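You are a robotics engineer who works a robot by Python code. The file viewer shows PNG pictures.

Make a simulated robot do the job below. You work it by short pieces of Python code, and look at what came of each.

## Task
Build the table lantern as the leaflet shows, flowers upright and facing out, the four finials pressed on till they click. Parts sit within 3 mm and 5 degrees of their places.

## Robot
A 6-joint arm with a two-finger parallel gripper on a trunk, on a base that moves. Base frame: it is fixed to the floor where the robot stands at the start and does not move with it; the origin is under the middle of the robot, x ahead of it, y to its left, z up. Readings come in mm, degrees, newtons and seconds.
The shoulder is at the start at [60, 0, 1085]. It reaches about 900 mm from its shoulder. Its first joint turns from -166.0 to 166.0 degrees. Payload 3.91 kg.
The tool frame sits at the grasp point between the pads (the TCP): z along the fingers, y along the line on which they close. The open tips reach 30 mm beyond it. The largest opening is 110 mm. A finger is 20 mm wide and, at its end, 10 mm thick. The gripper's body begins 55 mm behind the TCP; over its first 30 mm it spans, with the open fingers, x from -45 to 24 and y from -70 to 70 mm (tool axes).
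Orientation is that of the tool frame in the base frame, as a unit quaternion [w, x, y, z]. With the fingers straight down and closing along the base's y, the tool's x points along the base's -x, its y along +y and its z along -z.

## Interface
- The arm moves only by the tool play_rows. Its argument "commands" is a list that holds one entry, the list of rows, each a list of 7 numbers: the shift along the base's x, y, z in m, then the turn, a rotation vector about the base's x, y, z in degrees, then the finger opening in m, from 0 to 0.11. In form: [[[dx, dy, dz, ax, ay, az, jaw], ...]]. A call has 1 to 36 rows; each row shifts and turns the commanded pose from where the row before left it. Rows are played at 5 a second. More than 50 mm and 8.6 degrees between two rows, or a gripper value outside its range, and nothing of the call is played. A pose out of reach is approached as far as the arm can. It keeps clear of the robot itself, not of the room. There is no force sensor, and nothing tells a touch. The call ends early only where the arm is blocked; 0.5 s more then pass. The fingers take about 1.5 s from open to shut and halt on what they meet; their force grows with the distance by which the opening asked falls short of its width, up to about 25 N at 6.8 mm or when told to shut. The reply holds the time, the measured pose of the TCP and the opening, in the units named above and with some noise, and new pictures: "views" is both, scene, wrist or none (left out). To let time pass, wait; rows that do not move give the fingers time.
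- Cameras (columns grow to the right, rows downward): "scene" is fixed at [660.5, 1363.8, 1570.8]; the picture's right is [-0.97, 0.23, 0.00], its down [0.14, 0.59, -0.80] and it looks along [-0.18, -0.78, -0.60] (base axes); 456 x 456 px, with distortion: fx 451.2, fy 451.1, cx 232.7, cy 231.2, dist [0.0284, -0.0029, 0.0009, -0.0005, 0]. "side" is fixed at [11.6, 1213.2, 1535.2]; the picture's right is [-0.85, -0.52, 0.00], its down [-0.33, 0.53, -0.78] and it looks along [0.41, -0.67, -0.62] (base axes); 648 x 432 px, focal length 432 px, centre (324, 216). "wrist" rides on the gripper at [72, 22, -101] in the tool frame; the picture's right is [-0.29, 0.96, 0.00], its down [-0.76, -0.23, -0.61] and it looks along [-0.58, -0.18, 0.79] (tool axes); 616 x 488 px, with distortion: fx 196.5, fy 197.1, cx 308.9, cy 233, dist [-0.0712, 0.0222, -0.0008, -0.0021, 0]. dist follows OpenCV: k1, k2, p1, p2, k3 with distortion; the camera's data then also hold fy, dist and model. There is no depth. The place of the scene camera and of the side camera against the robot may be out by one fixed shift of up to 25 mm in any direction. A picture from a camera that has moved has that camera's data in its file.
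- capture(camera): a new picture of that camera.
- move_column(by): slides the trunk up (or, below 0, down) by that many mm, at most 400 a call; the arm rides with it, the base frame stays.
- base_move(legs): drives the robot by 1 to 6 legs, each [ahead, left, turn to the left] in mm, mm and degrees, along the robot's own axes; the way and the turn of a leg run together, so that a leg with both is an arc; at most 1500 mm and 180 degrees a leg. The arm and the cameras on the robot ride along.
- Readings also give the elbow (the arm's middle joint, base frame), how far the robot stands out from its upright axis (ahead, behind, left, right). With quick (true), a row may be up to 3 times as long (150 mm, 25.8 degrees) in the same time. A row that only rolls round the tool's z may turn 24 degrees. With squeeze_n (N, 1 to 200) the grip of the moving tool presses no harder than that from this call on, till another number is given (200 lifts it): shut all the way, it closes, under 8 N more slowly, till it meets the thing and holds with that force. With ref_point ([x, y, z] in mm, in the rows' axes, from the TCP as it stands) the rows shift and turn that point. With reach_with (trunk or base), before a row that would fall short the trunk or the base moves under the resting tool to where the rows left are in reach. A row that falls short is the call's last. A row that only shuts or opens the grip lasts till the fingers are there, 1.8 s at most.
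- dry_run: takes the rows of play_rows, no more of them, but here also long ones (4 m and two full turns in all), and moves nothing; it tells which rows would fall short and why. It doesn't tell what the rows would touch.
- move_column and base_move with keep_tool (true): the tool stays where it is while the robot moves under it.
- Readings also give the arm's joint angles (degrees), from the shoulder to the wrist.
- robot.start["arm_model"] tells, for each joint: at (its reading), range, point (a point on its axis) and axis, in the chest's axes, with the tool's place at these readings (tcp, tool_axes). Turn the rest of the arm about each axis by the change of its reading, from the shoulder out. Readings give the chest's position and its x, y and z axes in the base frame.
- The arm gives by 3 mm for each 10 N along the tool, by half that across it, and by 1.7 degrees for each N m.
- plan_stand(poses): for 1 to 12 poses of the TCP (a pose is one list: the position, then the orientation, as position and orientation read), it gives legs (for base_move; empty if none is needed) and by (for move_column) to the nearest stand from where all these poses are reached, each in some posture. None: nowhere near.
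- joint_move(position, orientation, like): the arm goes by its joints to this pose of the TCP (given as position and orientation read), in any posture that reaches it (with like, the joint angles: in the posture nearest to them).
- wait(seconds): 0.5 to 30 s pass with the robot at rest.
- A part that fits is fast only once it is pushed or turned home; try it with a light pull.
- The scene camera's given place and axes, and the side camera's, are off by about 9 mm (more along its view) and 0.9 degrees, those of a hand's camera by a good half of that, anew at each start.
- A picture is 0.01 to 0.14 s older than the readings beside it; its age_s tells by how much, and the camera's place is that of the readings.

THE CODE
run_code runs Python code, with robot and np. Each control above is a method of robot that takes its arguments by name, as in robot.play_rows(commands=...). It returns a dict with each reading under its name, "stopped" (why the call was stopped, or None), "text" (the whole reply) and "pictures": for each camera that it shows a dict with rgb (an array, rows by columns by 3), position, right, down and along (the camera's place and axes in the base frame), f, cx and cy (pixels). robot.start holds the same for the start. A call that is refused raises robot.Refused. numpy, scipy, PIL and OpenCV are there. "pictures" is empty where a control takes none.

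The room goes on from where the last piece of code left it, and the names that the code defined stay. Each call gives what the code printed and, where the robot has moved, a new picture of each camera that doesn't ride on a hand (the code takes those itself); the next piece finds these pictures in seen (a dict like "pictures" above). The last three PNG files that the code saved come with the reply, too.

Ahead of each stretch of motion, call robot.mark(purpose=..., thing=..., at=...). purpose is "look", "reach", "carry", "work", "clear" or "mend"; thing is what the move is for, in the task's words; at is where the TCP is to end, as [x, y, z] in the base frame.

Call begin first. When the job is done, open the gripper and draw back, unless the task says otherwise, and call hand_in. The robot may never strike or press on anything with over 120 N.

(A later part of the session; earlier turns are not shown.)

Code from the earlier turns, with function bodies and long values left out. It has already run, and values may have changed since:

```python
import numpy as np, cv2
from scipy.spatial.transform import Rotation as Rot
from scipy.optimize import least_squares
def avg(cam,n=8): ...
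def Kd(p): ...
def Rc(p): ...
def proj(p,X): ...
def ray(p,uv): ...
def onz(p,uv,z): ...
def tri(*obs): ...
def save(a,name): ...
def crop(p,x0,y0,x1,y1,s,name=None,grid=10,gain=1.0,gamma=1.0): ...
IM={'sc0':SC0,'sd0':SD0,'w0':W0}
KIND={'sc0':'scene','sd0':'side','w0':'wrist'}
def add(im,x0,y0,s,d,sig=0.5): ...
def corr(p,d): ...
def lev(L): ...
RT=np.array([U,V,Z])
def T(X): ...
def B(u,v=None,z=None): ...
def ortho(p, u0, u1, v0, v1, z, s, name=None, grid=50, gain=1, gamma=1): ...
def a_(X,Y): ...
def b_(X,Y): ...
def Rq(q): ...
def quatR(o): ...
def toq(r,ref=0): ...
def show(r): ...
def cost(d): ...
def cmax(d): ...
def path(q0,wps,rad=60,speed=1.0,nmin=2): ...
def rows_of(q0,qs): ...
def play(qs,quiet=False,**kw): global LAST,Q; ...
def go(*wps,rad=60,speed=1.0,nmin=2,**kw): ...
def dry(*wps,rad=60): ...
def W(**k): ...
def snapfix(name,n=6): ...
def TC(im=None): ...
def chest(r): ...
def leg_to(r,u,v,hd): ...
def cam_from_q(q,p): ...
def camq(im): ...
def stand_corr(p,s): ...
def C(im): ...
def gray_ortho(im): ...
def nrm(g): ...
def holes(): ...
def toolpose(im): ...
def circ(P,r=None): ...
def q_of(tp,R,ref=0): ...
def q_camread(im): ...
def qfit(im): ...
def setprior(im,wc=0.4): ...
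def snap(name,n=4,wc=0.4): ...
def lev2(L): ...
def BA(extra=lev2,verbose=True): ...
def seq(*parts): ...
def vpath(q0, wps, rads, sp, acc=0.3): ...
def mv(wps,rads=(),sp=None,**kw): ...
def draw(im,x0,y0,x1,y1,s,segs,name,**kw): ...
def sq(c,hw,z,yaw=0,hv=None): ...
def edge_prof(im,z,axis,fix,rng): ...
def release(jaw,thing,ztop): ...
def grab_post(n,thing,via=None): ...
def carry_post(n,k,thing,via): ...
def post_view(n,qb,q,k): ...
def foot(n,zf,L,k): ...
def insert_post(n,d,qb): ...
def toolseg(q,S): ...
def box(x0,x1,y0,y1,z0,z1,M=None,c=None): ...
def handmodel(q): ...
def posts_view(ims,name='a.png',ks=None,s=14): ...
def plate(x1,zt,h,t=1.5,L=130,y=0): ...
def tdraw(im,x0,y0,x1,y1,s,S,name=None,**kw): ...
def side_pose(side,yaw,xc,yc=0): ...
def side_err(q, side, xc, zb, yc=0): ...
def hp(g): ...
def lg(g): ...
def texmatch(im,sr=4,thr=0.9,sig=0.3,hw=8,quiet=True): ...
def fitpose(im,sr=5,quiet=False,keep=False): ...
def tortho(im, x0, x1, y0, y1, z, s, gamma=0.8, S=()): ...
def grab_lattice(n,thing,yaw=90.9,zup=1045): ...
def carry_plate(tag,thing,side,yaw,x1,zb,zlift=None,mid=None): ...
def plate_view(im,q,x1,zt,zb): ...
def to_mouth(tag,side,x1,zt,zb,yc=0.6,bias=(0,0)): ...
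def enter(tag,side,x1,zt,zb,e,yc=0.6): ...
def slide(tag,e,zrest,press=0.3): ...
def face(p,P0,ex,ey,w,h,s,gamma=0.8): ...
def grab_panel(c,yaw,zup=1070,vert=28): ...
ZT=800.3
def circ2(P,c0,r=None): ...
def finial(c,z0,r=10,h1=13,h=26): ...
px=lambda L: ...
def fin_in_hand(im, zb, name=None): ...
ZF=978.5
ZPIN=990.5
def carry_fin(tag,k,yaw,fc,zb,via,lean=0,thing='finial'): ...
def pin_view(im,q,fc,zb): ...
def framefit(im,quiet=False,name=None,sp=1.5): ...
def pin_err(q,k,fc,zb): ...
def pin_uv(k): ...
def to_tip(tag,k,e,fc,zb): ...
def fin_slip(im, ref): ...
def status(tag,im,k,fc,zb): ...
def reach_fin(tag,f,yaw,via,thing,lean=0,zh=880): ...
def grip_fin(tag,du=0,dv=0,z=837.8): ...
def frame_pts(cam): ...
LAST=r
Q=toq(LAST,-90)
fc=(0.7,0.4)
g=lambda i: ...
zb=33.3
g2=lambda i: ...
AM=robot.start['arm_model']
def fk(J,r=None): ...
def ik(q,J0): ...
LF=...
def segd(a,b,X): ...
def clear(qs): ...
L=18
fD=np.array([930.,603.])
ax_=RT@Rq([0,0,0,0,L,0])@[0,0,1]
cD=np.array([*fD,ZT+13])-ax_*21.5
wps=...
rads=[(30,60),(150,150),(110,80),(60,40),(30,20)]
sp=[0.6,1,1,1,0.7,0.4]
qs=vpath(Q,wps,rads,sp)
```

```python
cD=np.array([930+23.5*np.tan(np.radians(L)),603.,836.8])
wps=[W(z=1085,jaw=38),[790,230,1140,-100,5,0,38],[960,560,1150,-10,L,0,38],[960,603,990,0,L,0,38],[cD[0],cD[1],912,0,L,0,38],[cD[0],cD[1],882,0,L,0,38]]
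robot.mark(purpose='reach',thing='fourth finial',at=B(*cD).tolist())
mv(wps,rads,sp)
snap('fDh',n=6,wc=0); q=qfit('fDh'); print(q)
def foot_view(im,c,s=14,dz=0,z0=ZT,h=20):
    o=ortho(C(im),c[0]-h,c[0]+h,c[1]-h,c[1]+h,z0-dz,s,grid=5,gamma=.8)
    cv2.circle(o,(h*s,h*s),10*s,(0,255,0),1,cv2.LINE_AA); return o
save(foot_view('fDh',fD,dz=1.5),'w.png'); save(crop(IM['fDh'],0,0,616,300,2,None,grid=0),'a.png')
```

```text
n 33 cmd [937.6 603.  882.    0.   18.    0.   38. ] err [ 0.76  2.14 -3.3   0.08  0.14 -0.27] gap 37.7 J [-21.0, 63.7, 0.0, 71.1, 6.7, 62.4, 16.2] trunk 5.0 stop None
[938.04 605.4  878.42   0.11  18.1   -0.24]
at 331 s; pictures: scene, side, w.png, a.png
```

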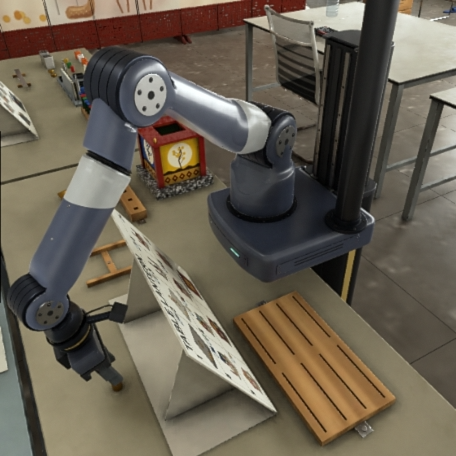

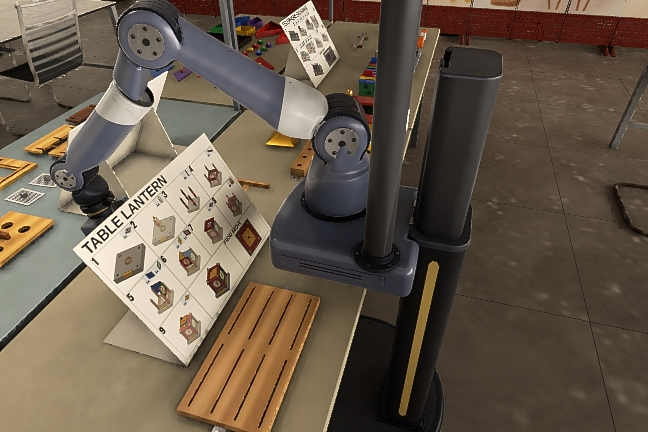

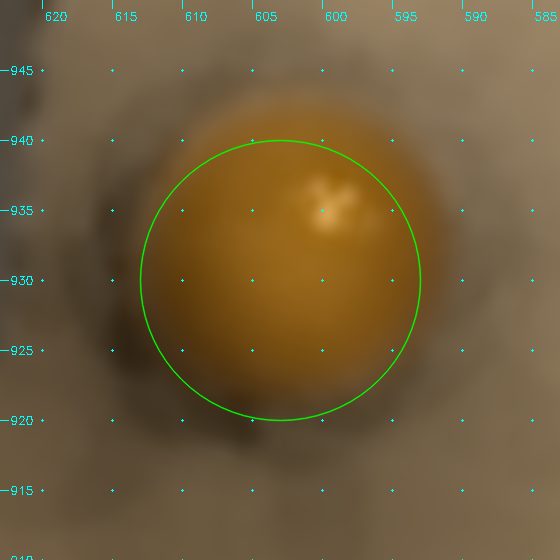

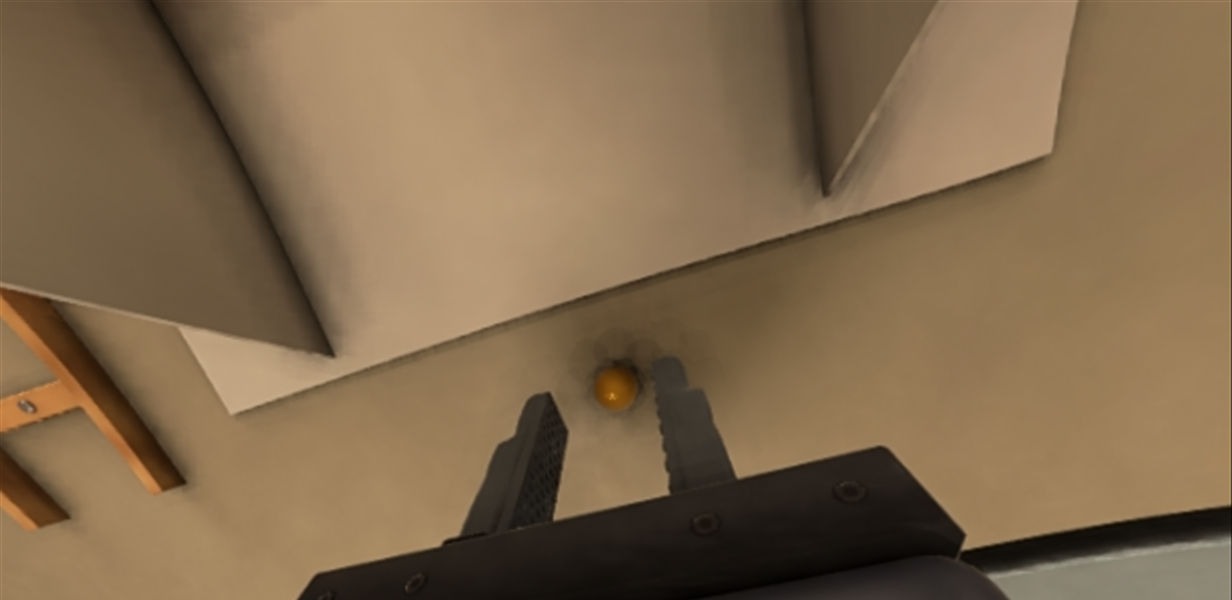

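```python
mv([W(z=838.6,jaw=34,dv=-0.6)],[],[0.3])
snap('fDa',n=6,wc=0); qa=qfit('fDa'); print(qa)
play([W(jaw=0)],quiet=True); print('gap',LAST['finger_gap'])
snap('fDb',n=6,wc=0); qb=qfit('fDb'); print(qb)
save(np.hstack([foot_view('fDa',fD,dz=1.2),foot_view('fDb',fD,dz=1.2)]),'w.png')
save(np.hstack([g(i) for i in ('fDa','fDb')]),'a.png')
```

```text
n 5 cmd [937.6 602.4 838.6   0.   18.    0.   34. ] err [ 3.02  1.52 -3.9   0.22  0.12 -0.13] gap 34.5 J [-20.8, 69.1, 0.0, 69.3, 7.1, 58.9, 15.3] trunk 5.0 stop None
[940.1  603.73 835.3    0.16  18.16  -0.13]
gap 19.1
[939.69 604.13 835.44   0.15  18.25  -0.15]
at 333 s; pictures: scene, side, w.png, a.png
```

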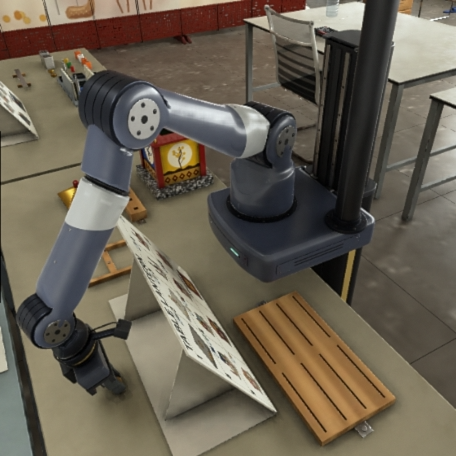

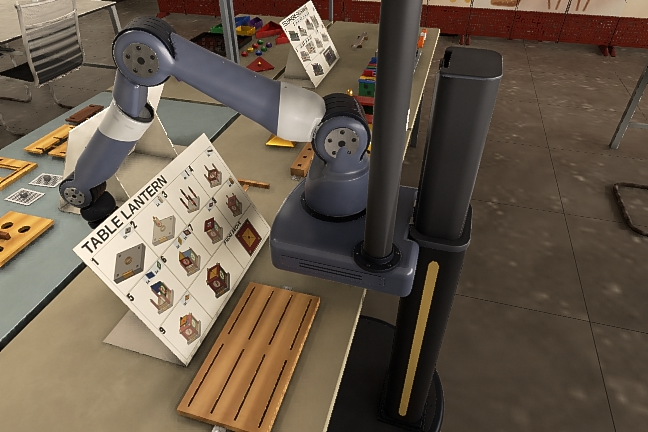

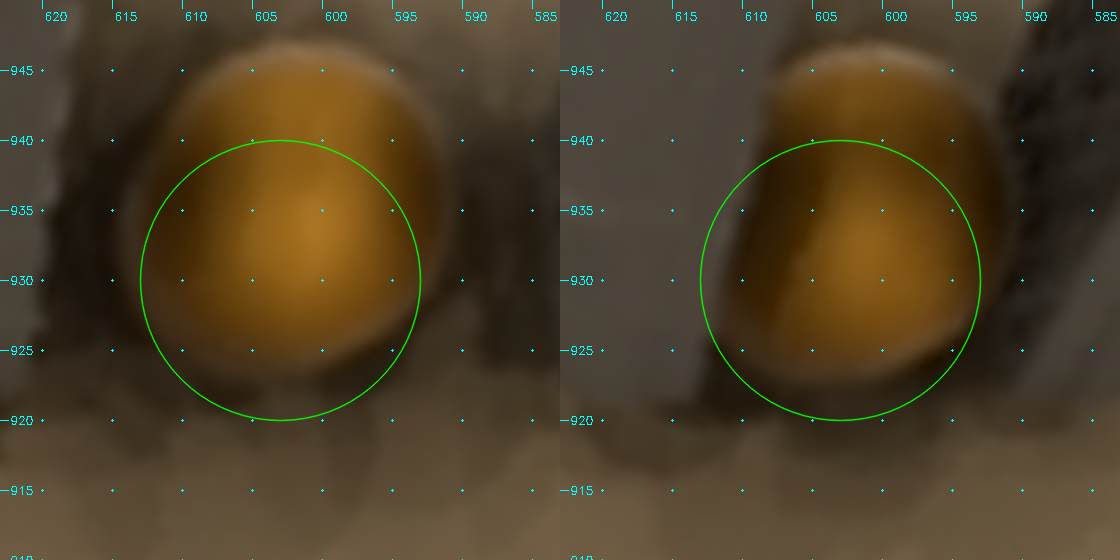

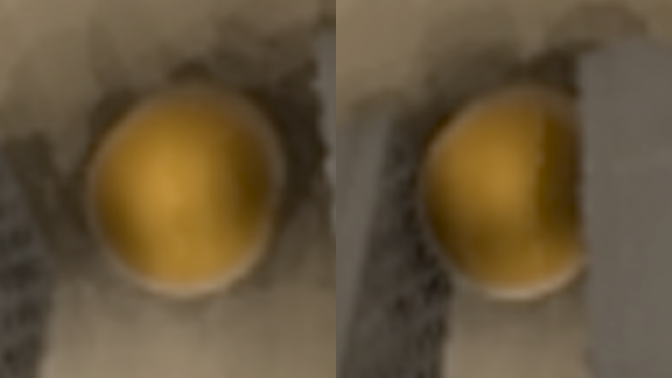

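```python
qm=(qa+qb)/2; qm[2]+=1.2
ft=(RT@Rq(qm)).T@(np.array([931.0,604.3,ZT])-qm[:3]); print(ft)
fc=(ft[0],0.4); zb=ft[2]; k='BL'; tag='fD'
R=RT@Rq([0,0,0,0,L,0]); off=R@[fc[0],fc[1],zb]; p=pin_uv(k); e=[p[0]-off[0],p[1]-off[1]]; zh=ZPIN+30-off[2]+2
wps=[W(z=900),[960,603,990,0,L,0,0],[955,560,1160,0,L,0,0],[800,280,1150,0,L,0,0],[*e,zh+25,0,L,0,0],[*e,zh,0,L,0,0]]
rads=[(30,40),(40,60),(80,110),(140,140),(60,20)]; sp=[0.5,0.9,1,1,1,0.25]
qs=vpath(Q,wps,rads,sp); print(len(qs)); clear(list(qs[::2])+[np.array([*e,1008,0,L,0,0])])
print(robot.dry_run(commands=[rows_of(Q,qs[:36])])['text'])
```

```text
[-2.88  0.48 37.23]
27
[938. 602. 850.   0.  18.] J [-21.  67.  71.   7.  60.  16.] upper 234 fore 109 wrist 157 cam 98 body 89 tips 103
[939. 602. 896.   0.  18.] J [-21.  61.  72.   7.  64.  16.] upper 258 fore 134 wrist 144 cam 76 body 103 tips 113
[954. 602. 967.   0.  18.] J [-20.  55.  69.   6.  73.  17.] upper 281 fore 183 wrist 140 cam 78 body 106 tips 137
[ 958.  588. 1049.    0.   18.] J [-19.  48.  67.   6.  83.  16.] upper 304 fore 240 wrist 161 cam 131 body 115 tips 116
[ 949.  556. 1127.    0.   18.] J [-16.  40.  66.   5.  92.  14.] upper 323 fore 297 wrist 202 cam 195 body 158 tips 105
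[ 913.  485. 1156.    0.   18.] J [-8. 31. 75.  2. 92.  7.] upper 331 fore 314 wrist 204 cam 214 body 166 tips 90
[ 871.  409. 1155.    0.   18.] J [ 1. 24. 85. -0. 89. -2.] upper 331 fore 301 wrist 186 cam 210 body 154 tips 66
[ 829.  334. 1150.    0.   18.] J [ 12.  20.  92.  -4.  86. -12.] upper 331 fore 289 wrist 178 cam 212 body 133 tips 64
[ 784.  260. 1141.    0.   18.] J [ 25.  18.  96.  -8.  82. -23.] upper 331 fore 295 wrist 201 cam 236 body 122 tips 122
[ 738.  188. 1127.    0.   18.] J [ 38.  19.  98. -11.  78. -35.] upper 331 fore 321 wrist 251 cam 283 body 157 tips 198
[ 690.  117. 1109.    0.   18.] J [ 50.  23.  96. -14.  73. -45.] upper 331 fore 363 wrist 314 cam 342 body 220 tips 275
[ 648.   55. 1093.    0.   18.] J [ 60.  28.  92. -17.  70. -54.] upper 331 fore 404 wrist 378 cam 401 body 286 tips 343
[ 624.   20. 1074.    0.   18.] J [ 65.  32.  89. -18.  68. -58.] upper 331 fore 422 wrist 413 cam 432 body 322 tips 379
[ 622.   16. 1059.    0.   18.] J [ 65.  34.  89. -18.  65. -57.] upper 331 fore 418 wrist 413 cam 431 body 323 tips 379
[ 622.   16. 1008.    0.   18.] J [ 65.  39.  91. -19.  58. -55.] upper 331 fore 400 wrist 401 cam 416 body 311 tips 368
every row is in reach
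at 333 s; pictures: scene, side
```

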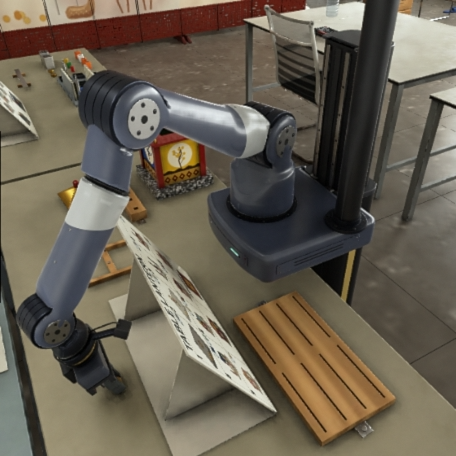

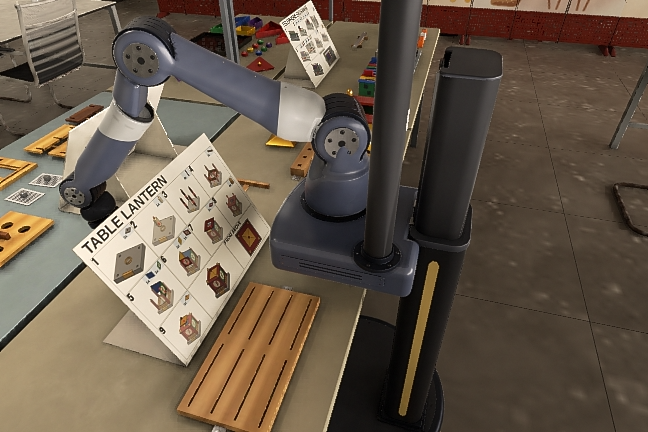

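```python
robot.mark(purpose='carry',thing='fourth finial',at=B(e[0],e[1],ZF-off[2]).tolist())
play(qs)
snap('fDc',n=6,wc=0); q=framefit('fDc',name='a.png',sp=2); e=pin_err(q,k,fc,zb); print(e)
P=q[:3]+RT@Rq(q)@[fc[0],fc[1],zb]; print(P)
save(np.hstack([foot_view('fDc',P,z0=P[2]),foot_view('fDc',pin_uv(k),z0=ZPIN)]),'w.png')
save(np.hstack([g(i) for i in ('fDb','fDc')]),'b.png')
```

```text
n 27 cmd [ 621.8   16.4 1058.8    0.    18.     0.     0. ] err [-0.93  0.05 -2.    0.32  0.25 -0.22] gap 19.1 J [65.2, 34.1, 0.0, 89.7, -18.4, 64.8, -57.0] trunk 5.0 stop None
fDc n 155 med 0.11 fit [ 621.91   15.64 1056.71    0.16   18.44    0.06] -cmd [ 0.15 -0.8  -2.1   0.16  0.44  0.06] -prior [ 0.79 -0.38  0.37]
[ 0.13  0.78 41.97]
[ 612.87   16.05 1020.47]
at 339 s; pictures: scene, side, a.png, w.png, b.png
```

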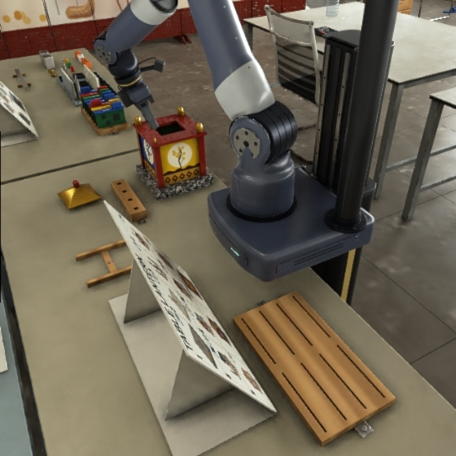

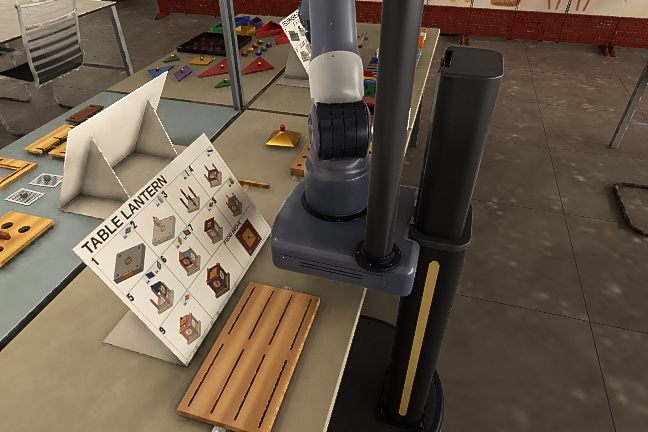

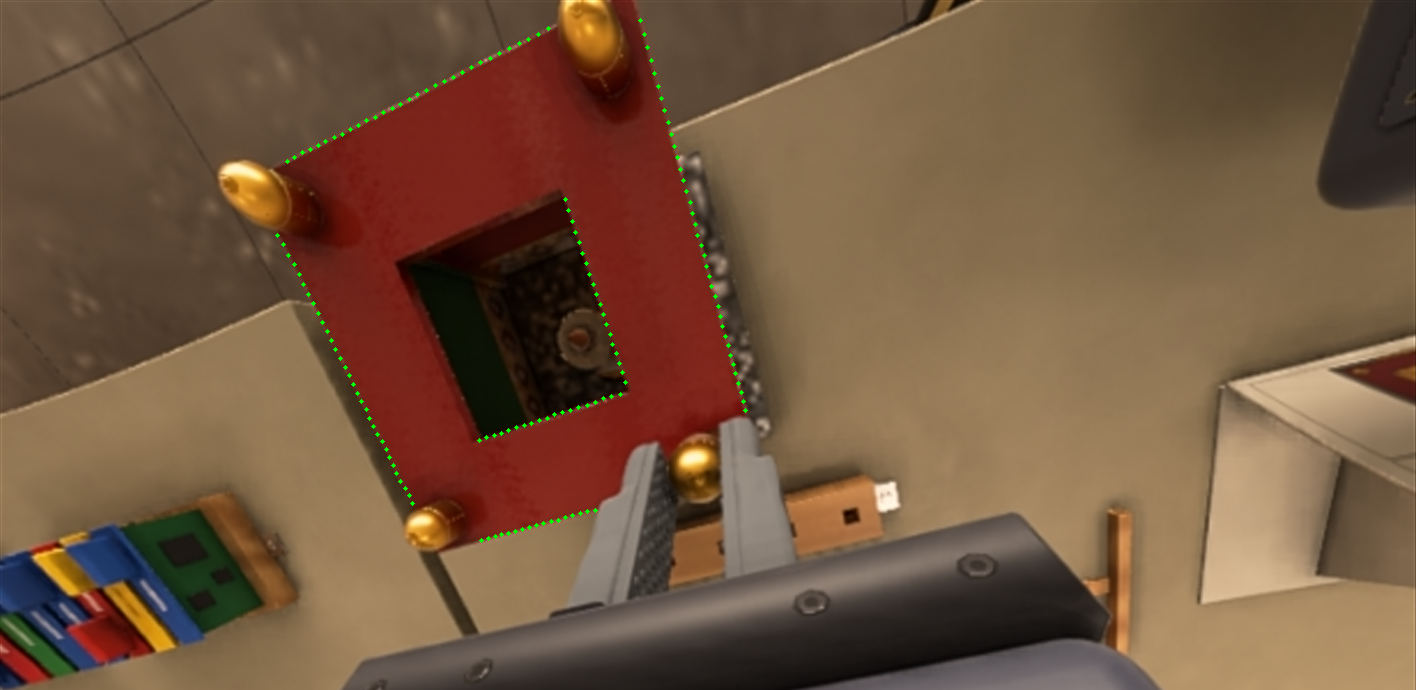

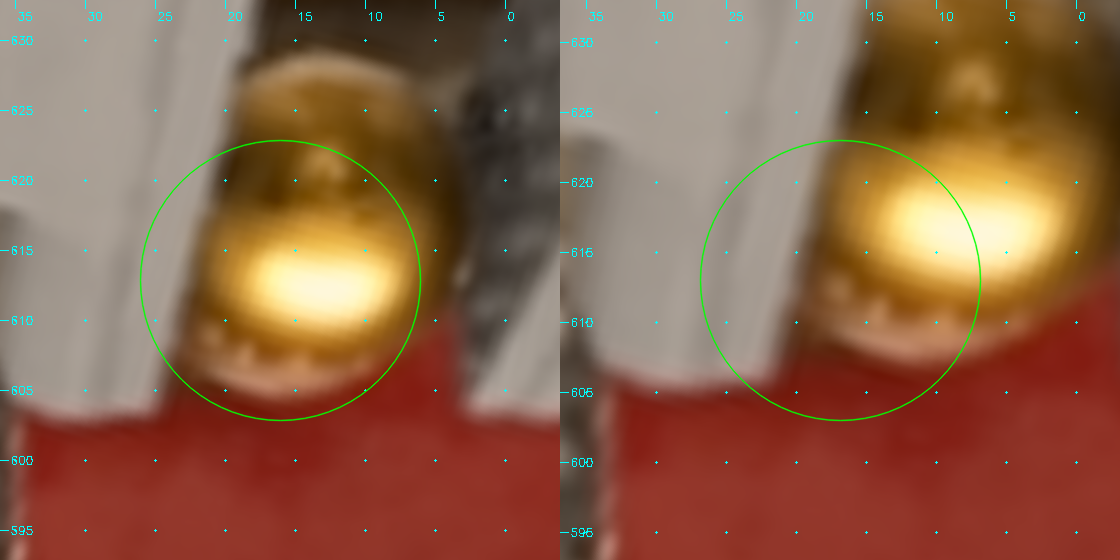

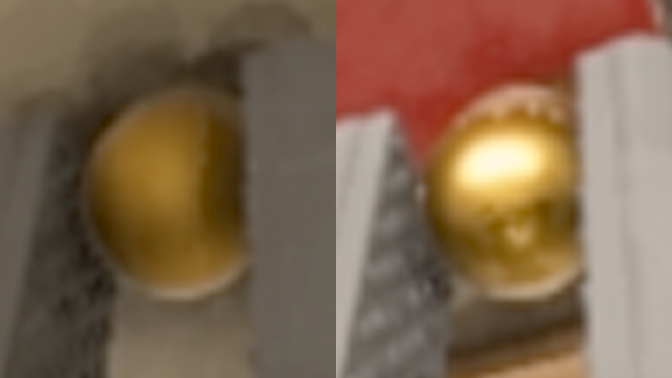

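```python
def fin2(c,z0): 
    t=np.linspace(0,2*np.pi,25)
    return [np.c_[c[0]+r*np.cos(t),c[1]+r*np.sin(t),np.full(25,z0+z)] for z,r in [(0,10),(12,10)]+[(16+12*np.sin(a),10*np.cos(a)) for a in (0,0.4,0.8,1.2)]]
ims=[]
for kk_ in ('FL','FR','BR'):
    c=proj(C('fDc'),B(np.array([[*pin_uv(kk_),ZF+12]])))[0].round().astype(int); y0=max(c[1]-28,0)
    ims.append(draw('fDc',c[0]-28,y0,c[0]+28,y0+56,8,fin2(pin_uv(kk_),ZF),None,grid=0))
im2=[draw('fDc',288,186,316,224,11,fin2(P[:2]+[d,0],P[2]),None,grid=0) for d in (0,0.8,1.5,2.2)]
save(np.hstack(ims),'a.png'); save(np.hstack(im2),'w.png')
```

```text
at 339 s; pictures: a.png, w.png
```

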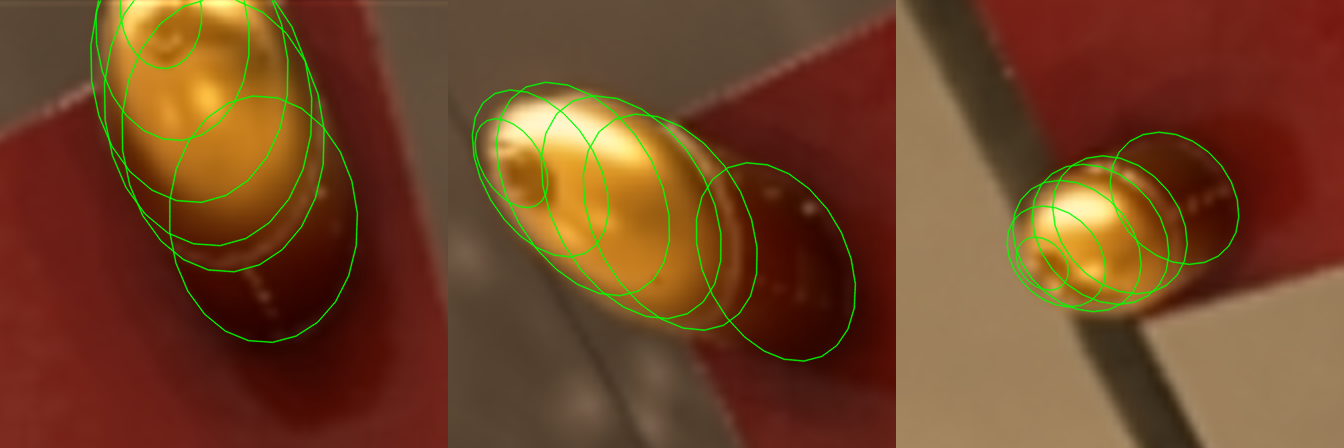

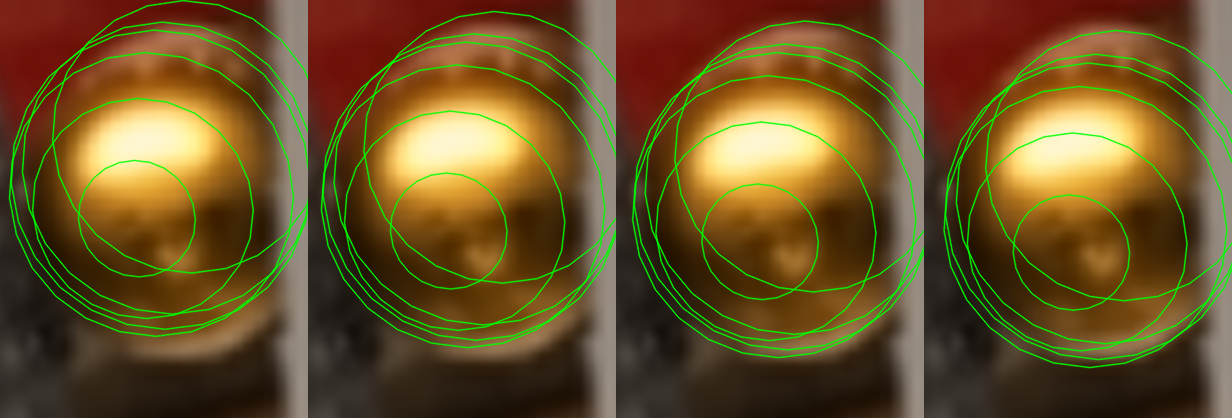

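```python
fc=(-4.4,0.45); zb=36.75; e=pin_err(q,k,fc,zb); print(e)
q,e=to_tip('fD','BL',np.array([e[0]/.6*.8,e[1]/.6*.8,e[2]-0.5]),fc,zb)
```

```text
[-1.47  0.73 41.95]
fDd n 144 med 0.1 fit [ 621.34   17.57 1031.28    0.09   18.26    0.03] -cmd [ 0.76  0.55 -1.07  0.09  0.26  0.03] -prior [0.59 0.21 0.81]
at tip [-1.02 -1.19 16.5 ]
at 341 s; pictures: scene, side
```

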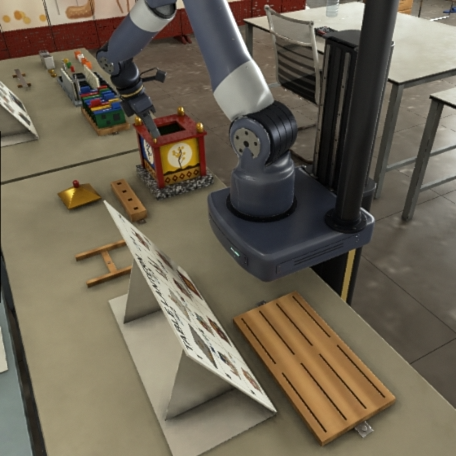

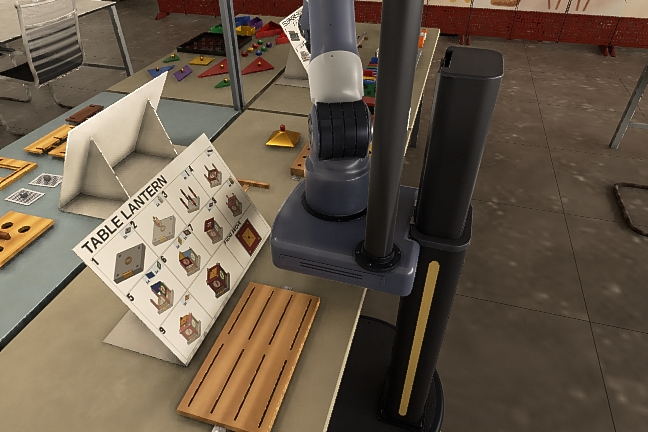

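```python
robot.mark(purpose='work',thing='finial (press on back left pin)',at=B(Q[0]-1,Q[1]-1,1015).tolist())
kk=dict(du=-0.8,dv=-0.9); z0=Q[2]
play([W(z=z0-d,**kk) for d in (1.5,3.5,6,8.5,11)])
q,e=status('fD','fDe','BL',fc,zb)
save(np.hstack([g(i) for i in ('fDd','fDe')]),'b.png')
```

```text
n 5 cmd [ 619.8   16.1 1021.4    0.    18.     0.     0. ] err [ 1.04  0.37 -3.85  0.24  0.11 -0.01] gap 19.1 J [65.3, 38.0, 0.0, 91.5, -19.4, 59.5, -55.0] trunk 5.0 stop None
fDe cmd z 1021.4 fit-cmd [ 0.85  0.59 -1.55  0.14  0.2   0.02] read z-cmd -3.43 err/gap [-0.34 -0.32  5.02] slip (np.float64(-0.2), np.float64(0.12), 0.98) jaw 19.1
at 342 s; pictures: scene, side, b.png
```

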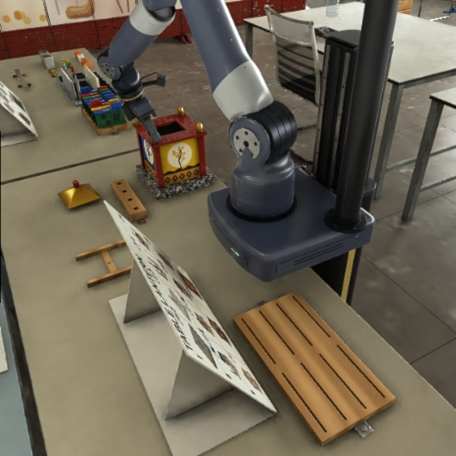

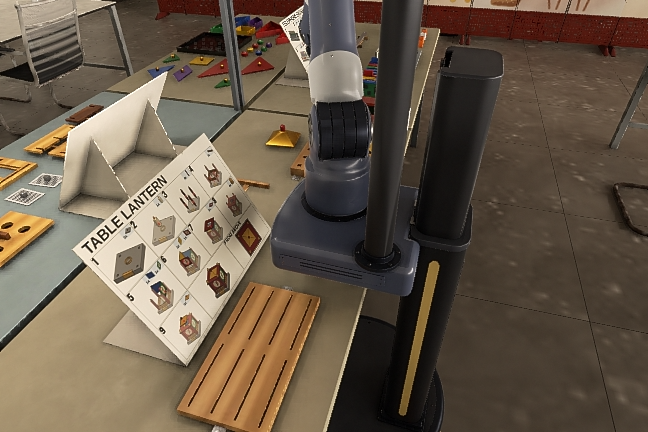

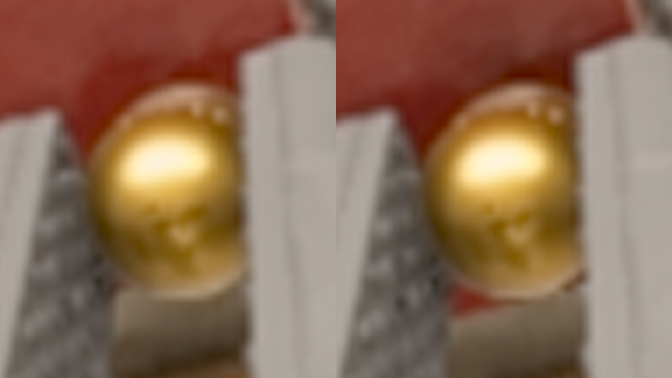

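```python
play([W(z=z) for z in (1019,1016.5,1014,1011.8,1009.8,1009.8,1009.8)])
q,e=status('fD','fDf','BL',fc,zb)
save(np.hstack([g(i) for i in ('fDd','fDe','fDf')]),'b.png')
```

```text
n 7 cmd [ 619.8   16.1 1009.8    0.    18.     0.     0. ] err [ 1.84  0.67  3.7   0.32  0.39 -0.32] gap 19.1 J [65.1, 38.6, 0.0, 91.5, -19.8, 58.9, -54.4] trunk 5.0 stop None
fDf cmd z 1009.8 fit-cmd [ 1.57  0.98  5.4   0.26  0.44 -0.24] read z-cmd 3.98 err/gap [-0.91 -0.53  0.45] slip (np.float64(-0.2), np.float64(0.0), 0.98) jaw 19.1
at 343 s; pictures: scene, side, b.png
```

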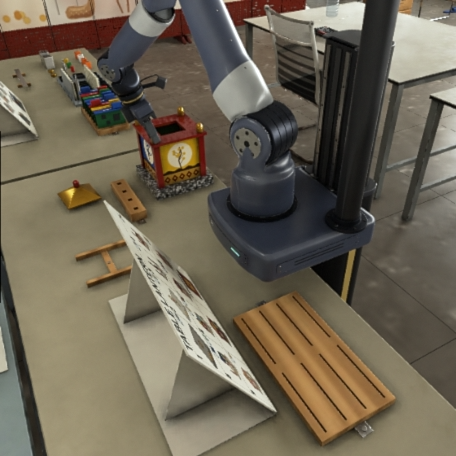

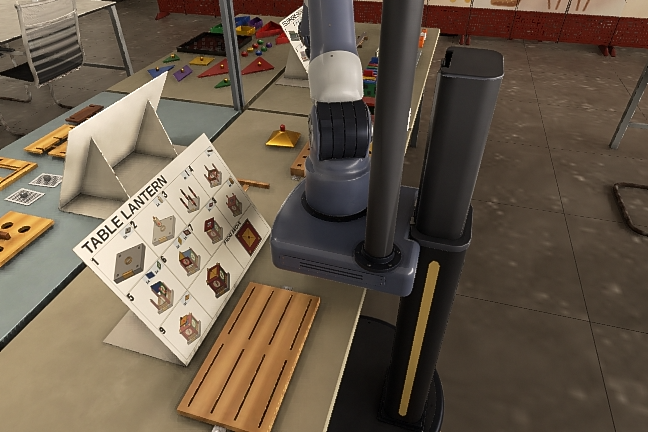

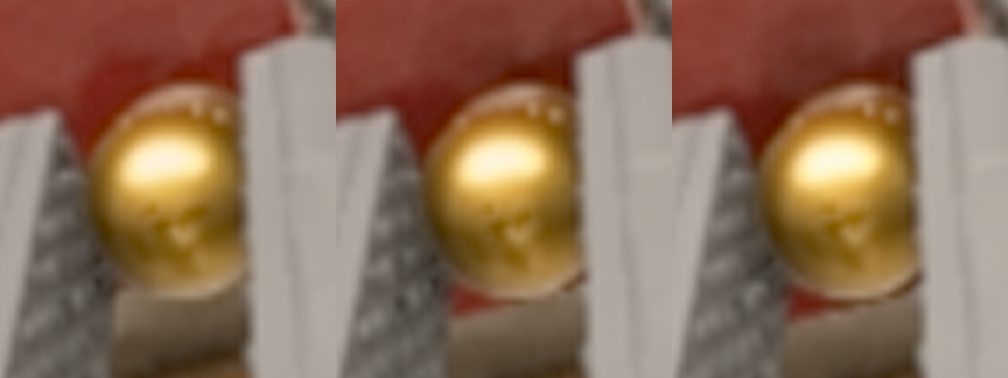

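```python
robot.mark(purpose='work',thing='finial (light pull to check the click)',at=B(Q[0],Q[1],1018).tolist())
play([W(z=z) for z in (1013,1016.5,1019,1021.3,1021.3)])
q,e=status('fD','fDp','BL',fc,zb)
```

```text
n 5 cmd [ 619.8   16.1 1021.3    0.    18.     0.     0. ] err [ 0.03  0.84 -2.6   0.22  0.12 -0.13] gap 19.1 J [65.3, 38.0, 0.0, 91.6, -19.4, 59.3, -55.0] trunk 5.0 stop None
fDp cmd z 1021.3 fit-cmd [ 1.71  1.36 -5.86 -0.16  0.56 -0.7 ] read z-cmd -3.26 err/gap [-0.97 -0.67  0.7 ] slip (np.float64(-0.2), np.float64(0.0), 0.98) jaw 19.1
at 345 s; pictures: scene, side
```

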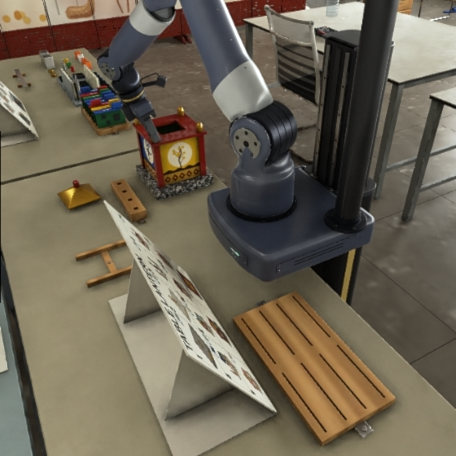

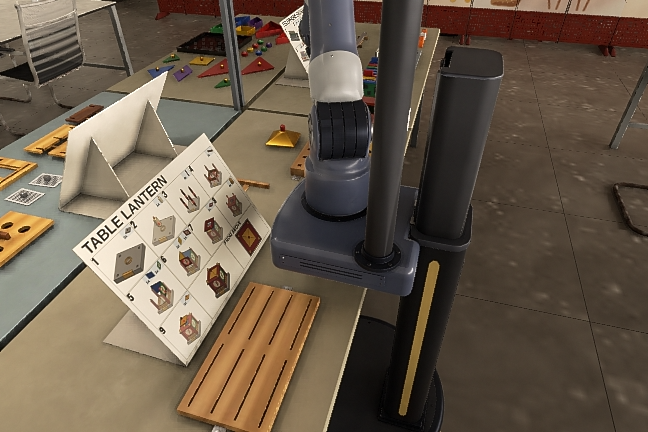

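```python
play([W(z=z) for z in (1018.5,1016,1014)])
q,e=status('fD','fDr','BL',fc,zb)
release(34,'finial',1085)
snap('fDs',n=8,wc=0); q=framefit('fDs'); qb_=fitpose('fDs'); print(q-qb_)
save(crop(IM['fDs'],0,0,616,300,2.2,None,grid=0),'w.png')
```

```text
n 3 cmd [ 619.8   16.1 1014.     0.    18.     0.     0. ] err [ 0.23  1.62  0.8   0.2   0.14 -0.25] gap 19.1 J [65.3, 38.4, 0.0, 91.8, -19.6, 58.7, -54.6] trunk 5.0 stop None
fDr cmd z 1014.0 fit-cmd [ 1.25  0.93  1.31 -0.06  0.19 -0.17] read z-cmd 0.54 err/gap [-0.74 -0.56  0.52] slip (np.float64(-0.2), np.float64(0.0), 0.98) jaw 19.1
fDs n 130 med 0.1 fit [ 620.62   17.91 1012.07   -0.19   18.19    0.02] -cmd [ 0.84  1.79 -1.93 -0.19  0.19  0.02] -prior [ 1.53 -0.22  1.87]
fDs too few 1
[0. 0. 0. 0. 0. 0.]
at 347 s; pictures: scene, side, w.png
```

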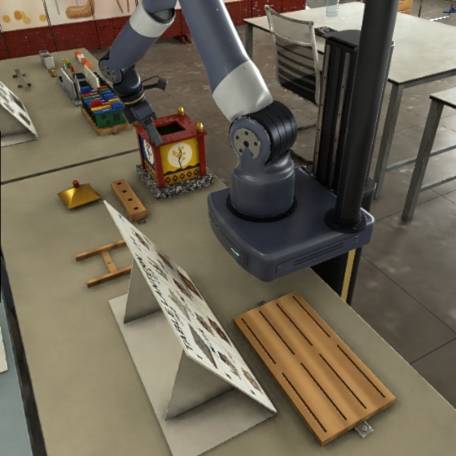

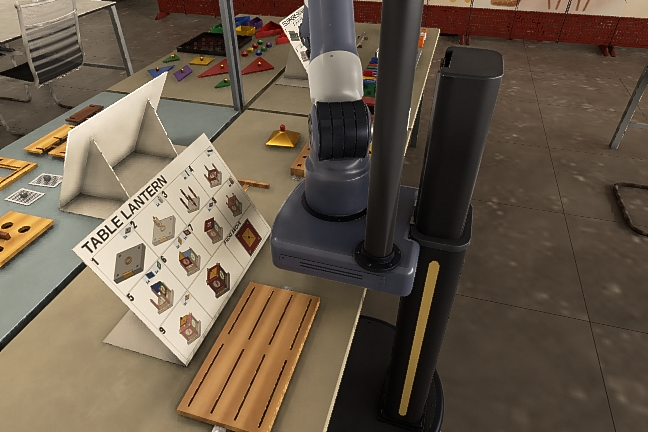

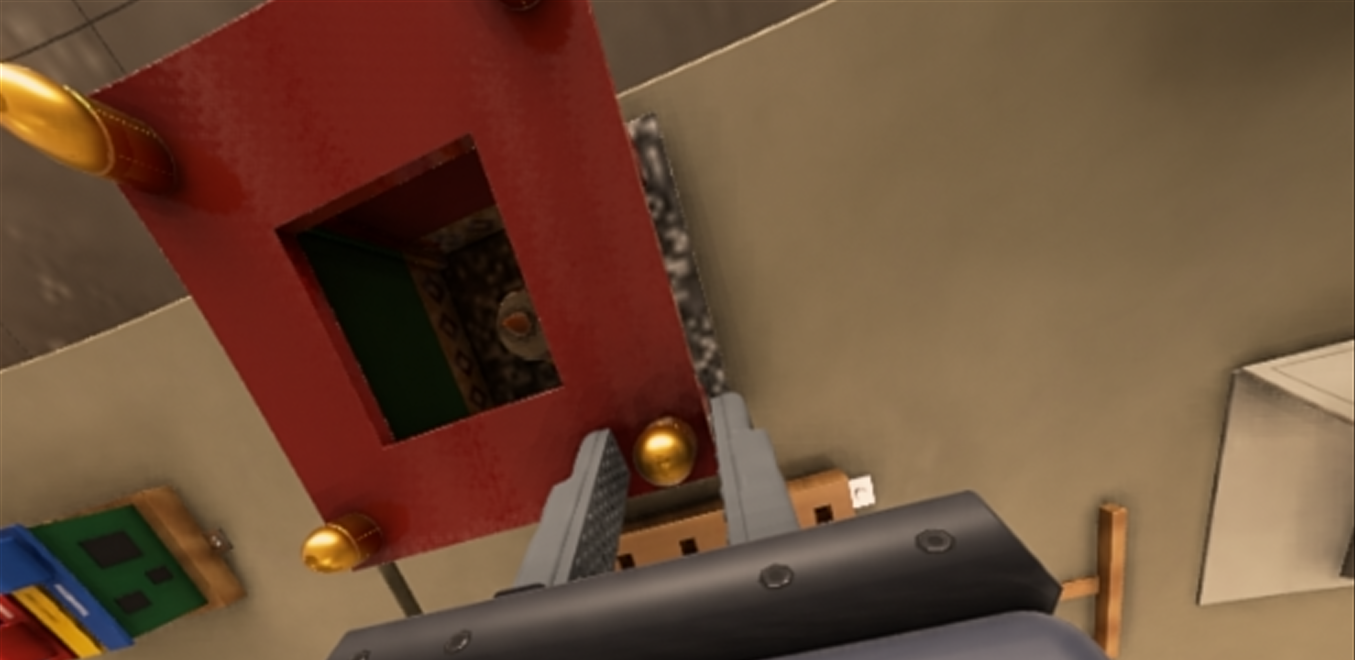

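```python
snapfix('f4',n=10)
save(crop(IM['sdf4'],160,195,275,365,7,None,grid=0),'a.png')
CC=np.array([839.5,-92.5])
S=[sq(CC,50.5,811.4,6.2),sq(CC,39,ZT,6.2)]+[[[*(CC+r*np.array([np.cos(t),np.sin(t)])),z] for t in np.linspace(0,2*np.pi,25)] for z,r in ((840,6),(852,9),(864,3))]
save(np.hstack([draw('sdf4',260,118,306,154,15,[],None),draw('scf4',54,174,104,214,13.5,[],None)]),'w.png')
save(np.hstack([draw('sdf4',260,118,306,154,15,S,None),draw('scf4',54,174,104,214,13.5,S,None)]),'b.png')
print([k for k in IM if KIND[k]=='wrist'][:30])
```

```text
['w0', 'w1', 'w2', 'w2b', 'w3', 'w4', 'w5', 'w6', 'w7', 'w8', 'w9', 'w9b', 'w9c', 'p4a', 'p4b', 'p4c', 'p4d', 'p4e', 'p2a', 'p2b', 'p2c', 'p2d', 'p2e', 'p1a', 'p1b', 'p1c', 'p1d', 'p1e', 'p3a', 'p3b']
at 347 s; pictures: a.png, w.png, b.png
```

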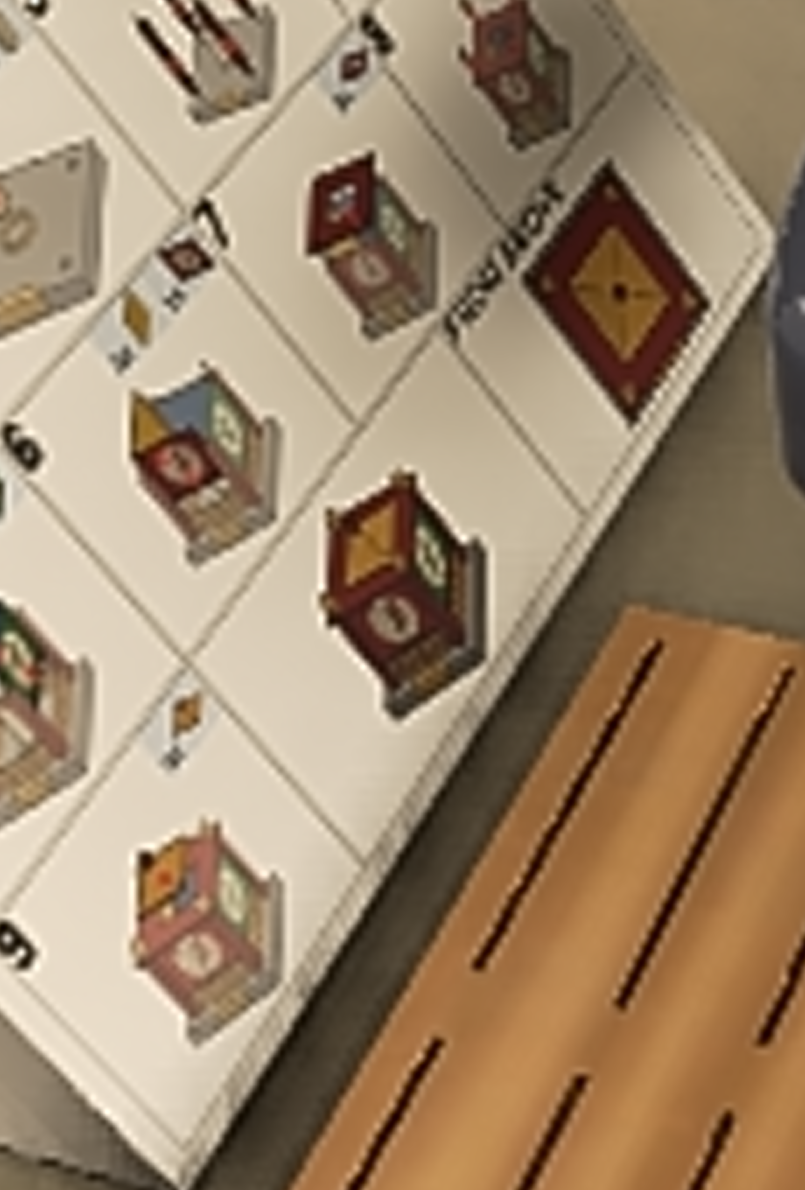

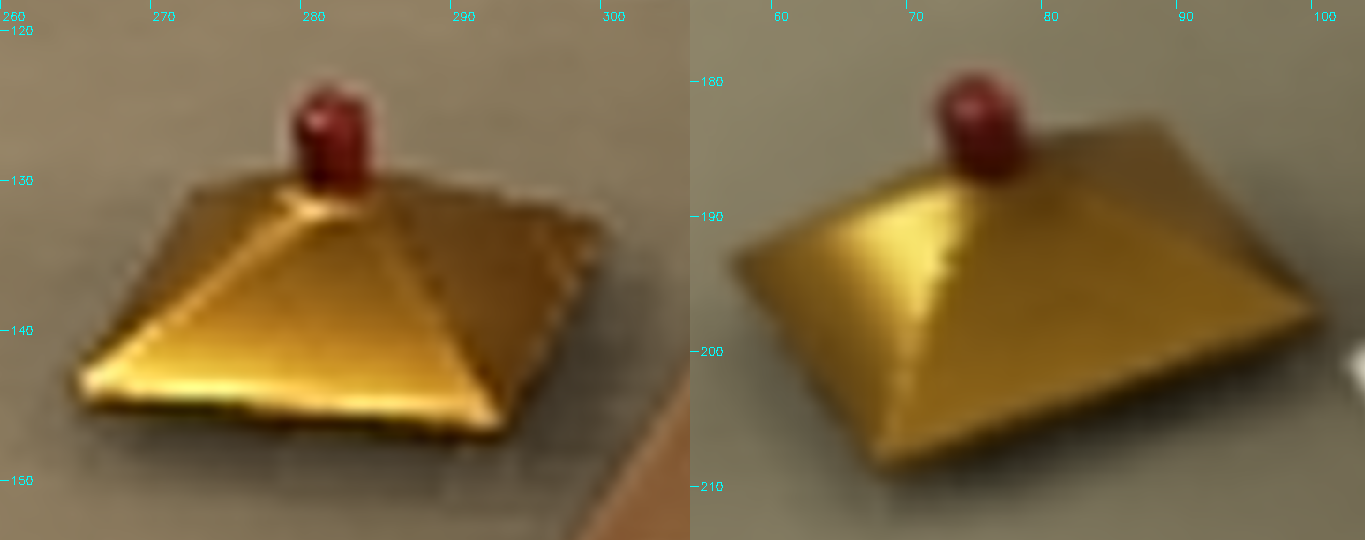

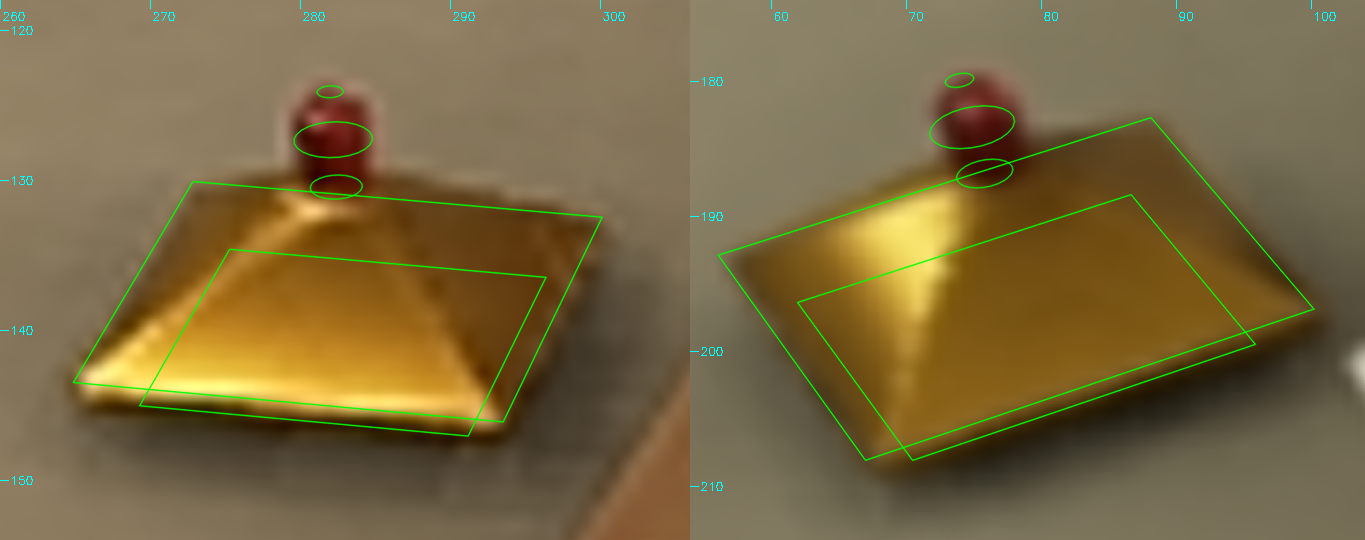

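```python
CC=np.array([839.3,-92.5]); cy_=6.2
wps=[W(z=1068,du=8,jaw=38),[CC[0],CC[1],1040,cy_,0,0,38],[CC[0],CC[1],912,cy_,0,0,38]]
qs=vpath(Q,wps,[(22,50),(110,90)],[0.6,1,0.5]); print(qs[:,:5].round(0))
print(robot.dry_run(commands=[rows_of(Q,qs[:36])])['text'])
robot.mark(purpose='reach',thing='roof cap',at=B(CC[0],CC[1],874).tolist())
play(qs)
snap('kh',n=8,wc=0); q=qfit('kh'); print(q)
save(crop(IM['kh'],150,0,480,280,4,None,grid=0),'a.png')
save(ortho(C('kh'),770,910,-162,-22,809,6,grid=10),'w.png')
```

```text
[[ 621.   16. 1025.    0.   18.]
 [ 625.   16. 1048.    0.   18.]
 [ 648.    6. 1063.    1.   16.]
 [ 685.  -13. 1060.    2.   13.]
 [ 722.  -32. 1055.    3.   10.]
 [ 760.  -52. 1050.    4.    7.]
 [ 792.  -68. 1038.    5.    4.]
 [ 817.  -81. 1019.    6.    2.]
 [ 832.  -89.  994.    6.    1.]
 [ 838.  -92.  970.    6.    0.]
 [ 839.  -92.  947.    6.    0.]
 [ 839.  -92.  928.    6.    0.]
 [ 839.  -92.  917.    6.    0.]
 [ 839.  -92.  912.    6.    0.]]
every row is in reach
n 14 cmd [839.3 -92.5 912.    6.2   0.    0.   38. ] err [ 0.14  0.3  -2.6   0.12  0.13 -0.09] gap 38.5 J [56.1, 69.1, 0.0, 49.4, -0.3, 61.3, -62.9] trunk 5.0 stop None
[839.91 -91.9  909.41   6.27   0.14  -0.18]
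at 350 s; pictures: scene, side, a.png, w.png
```

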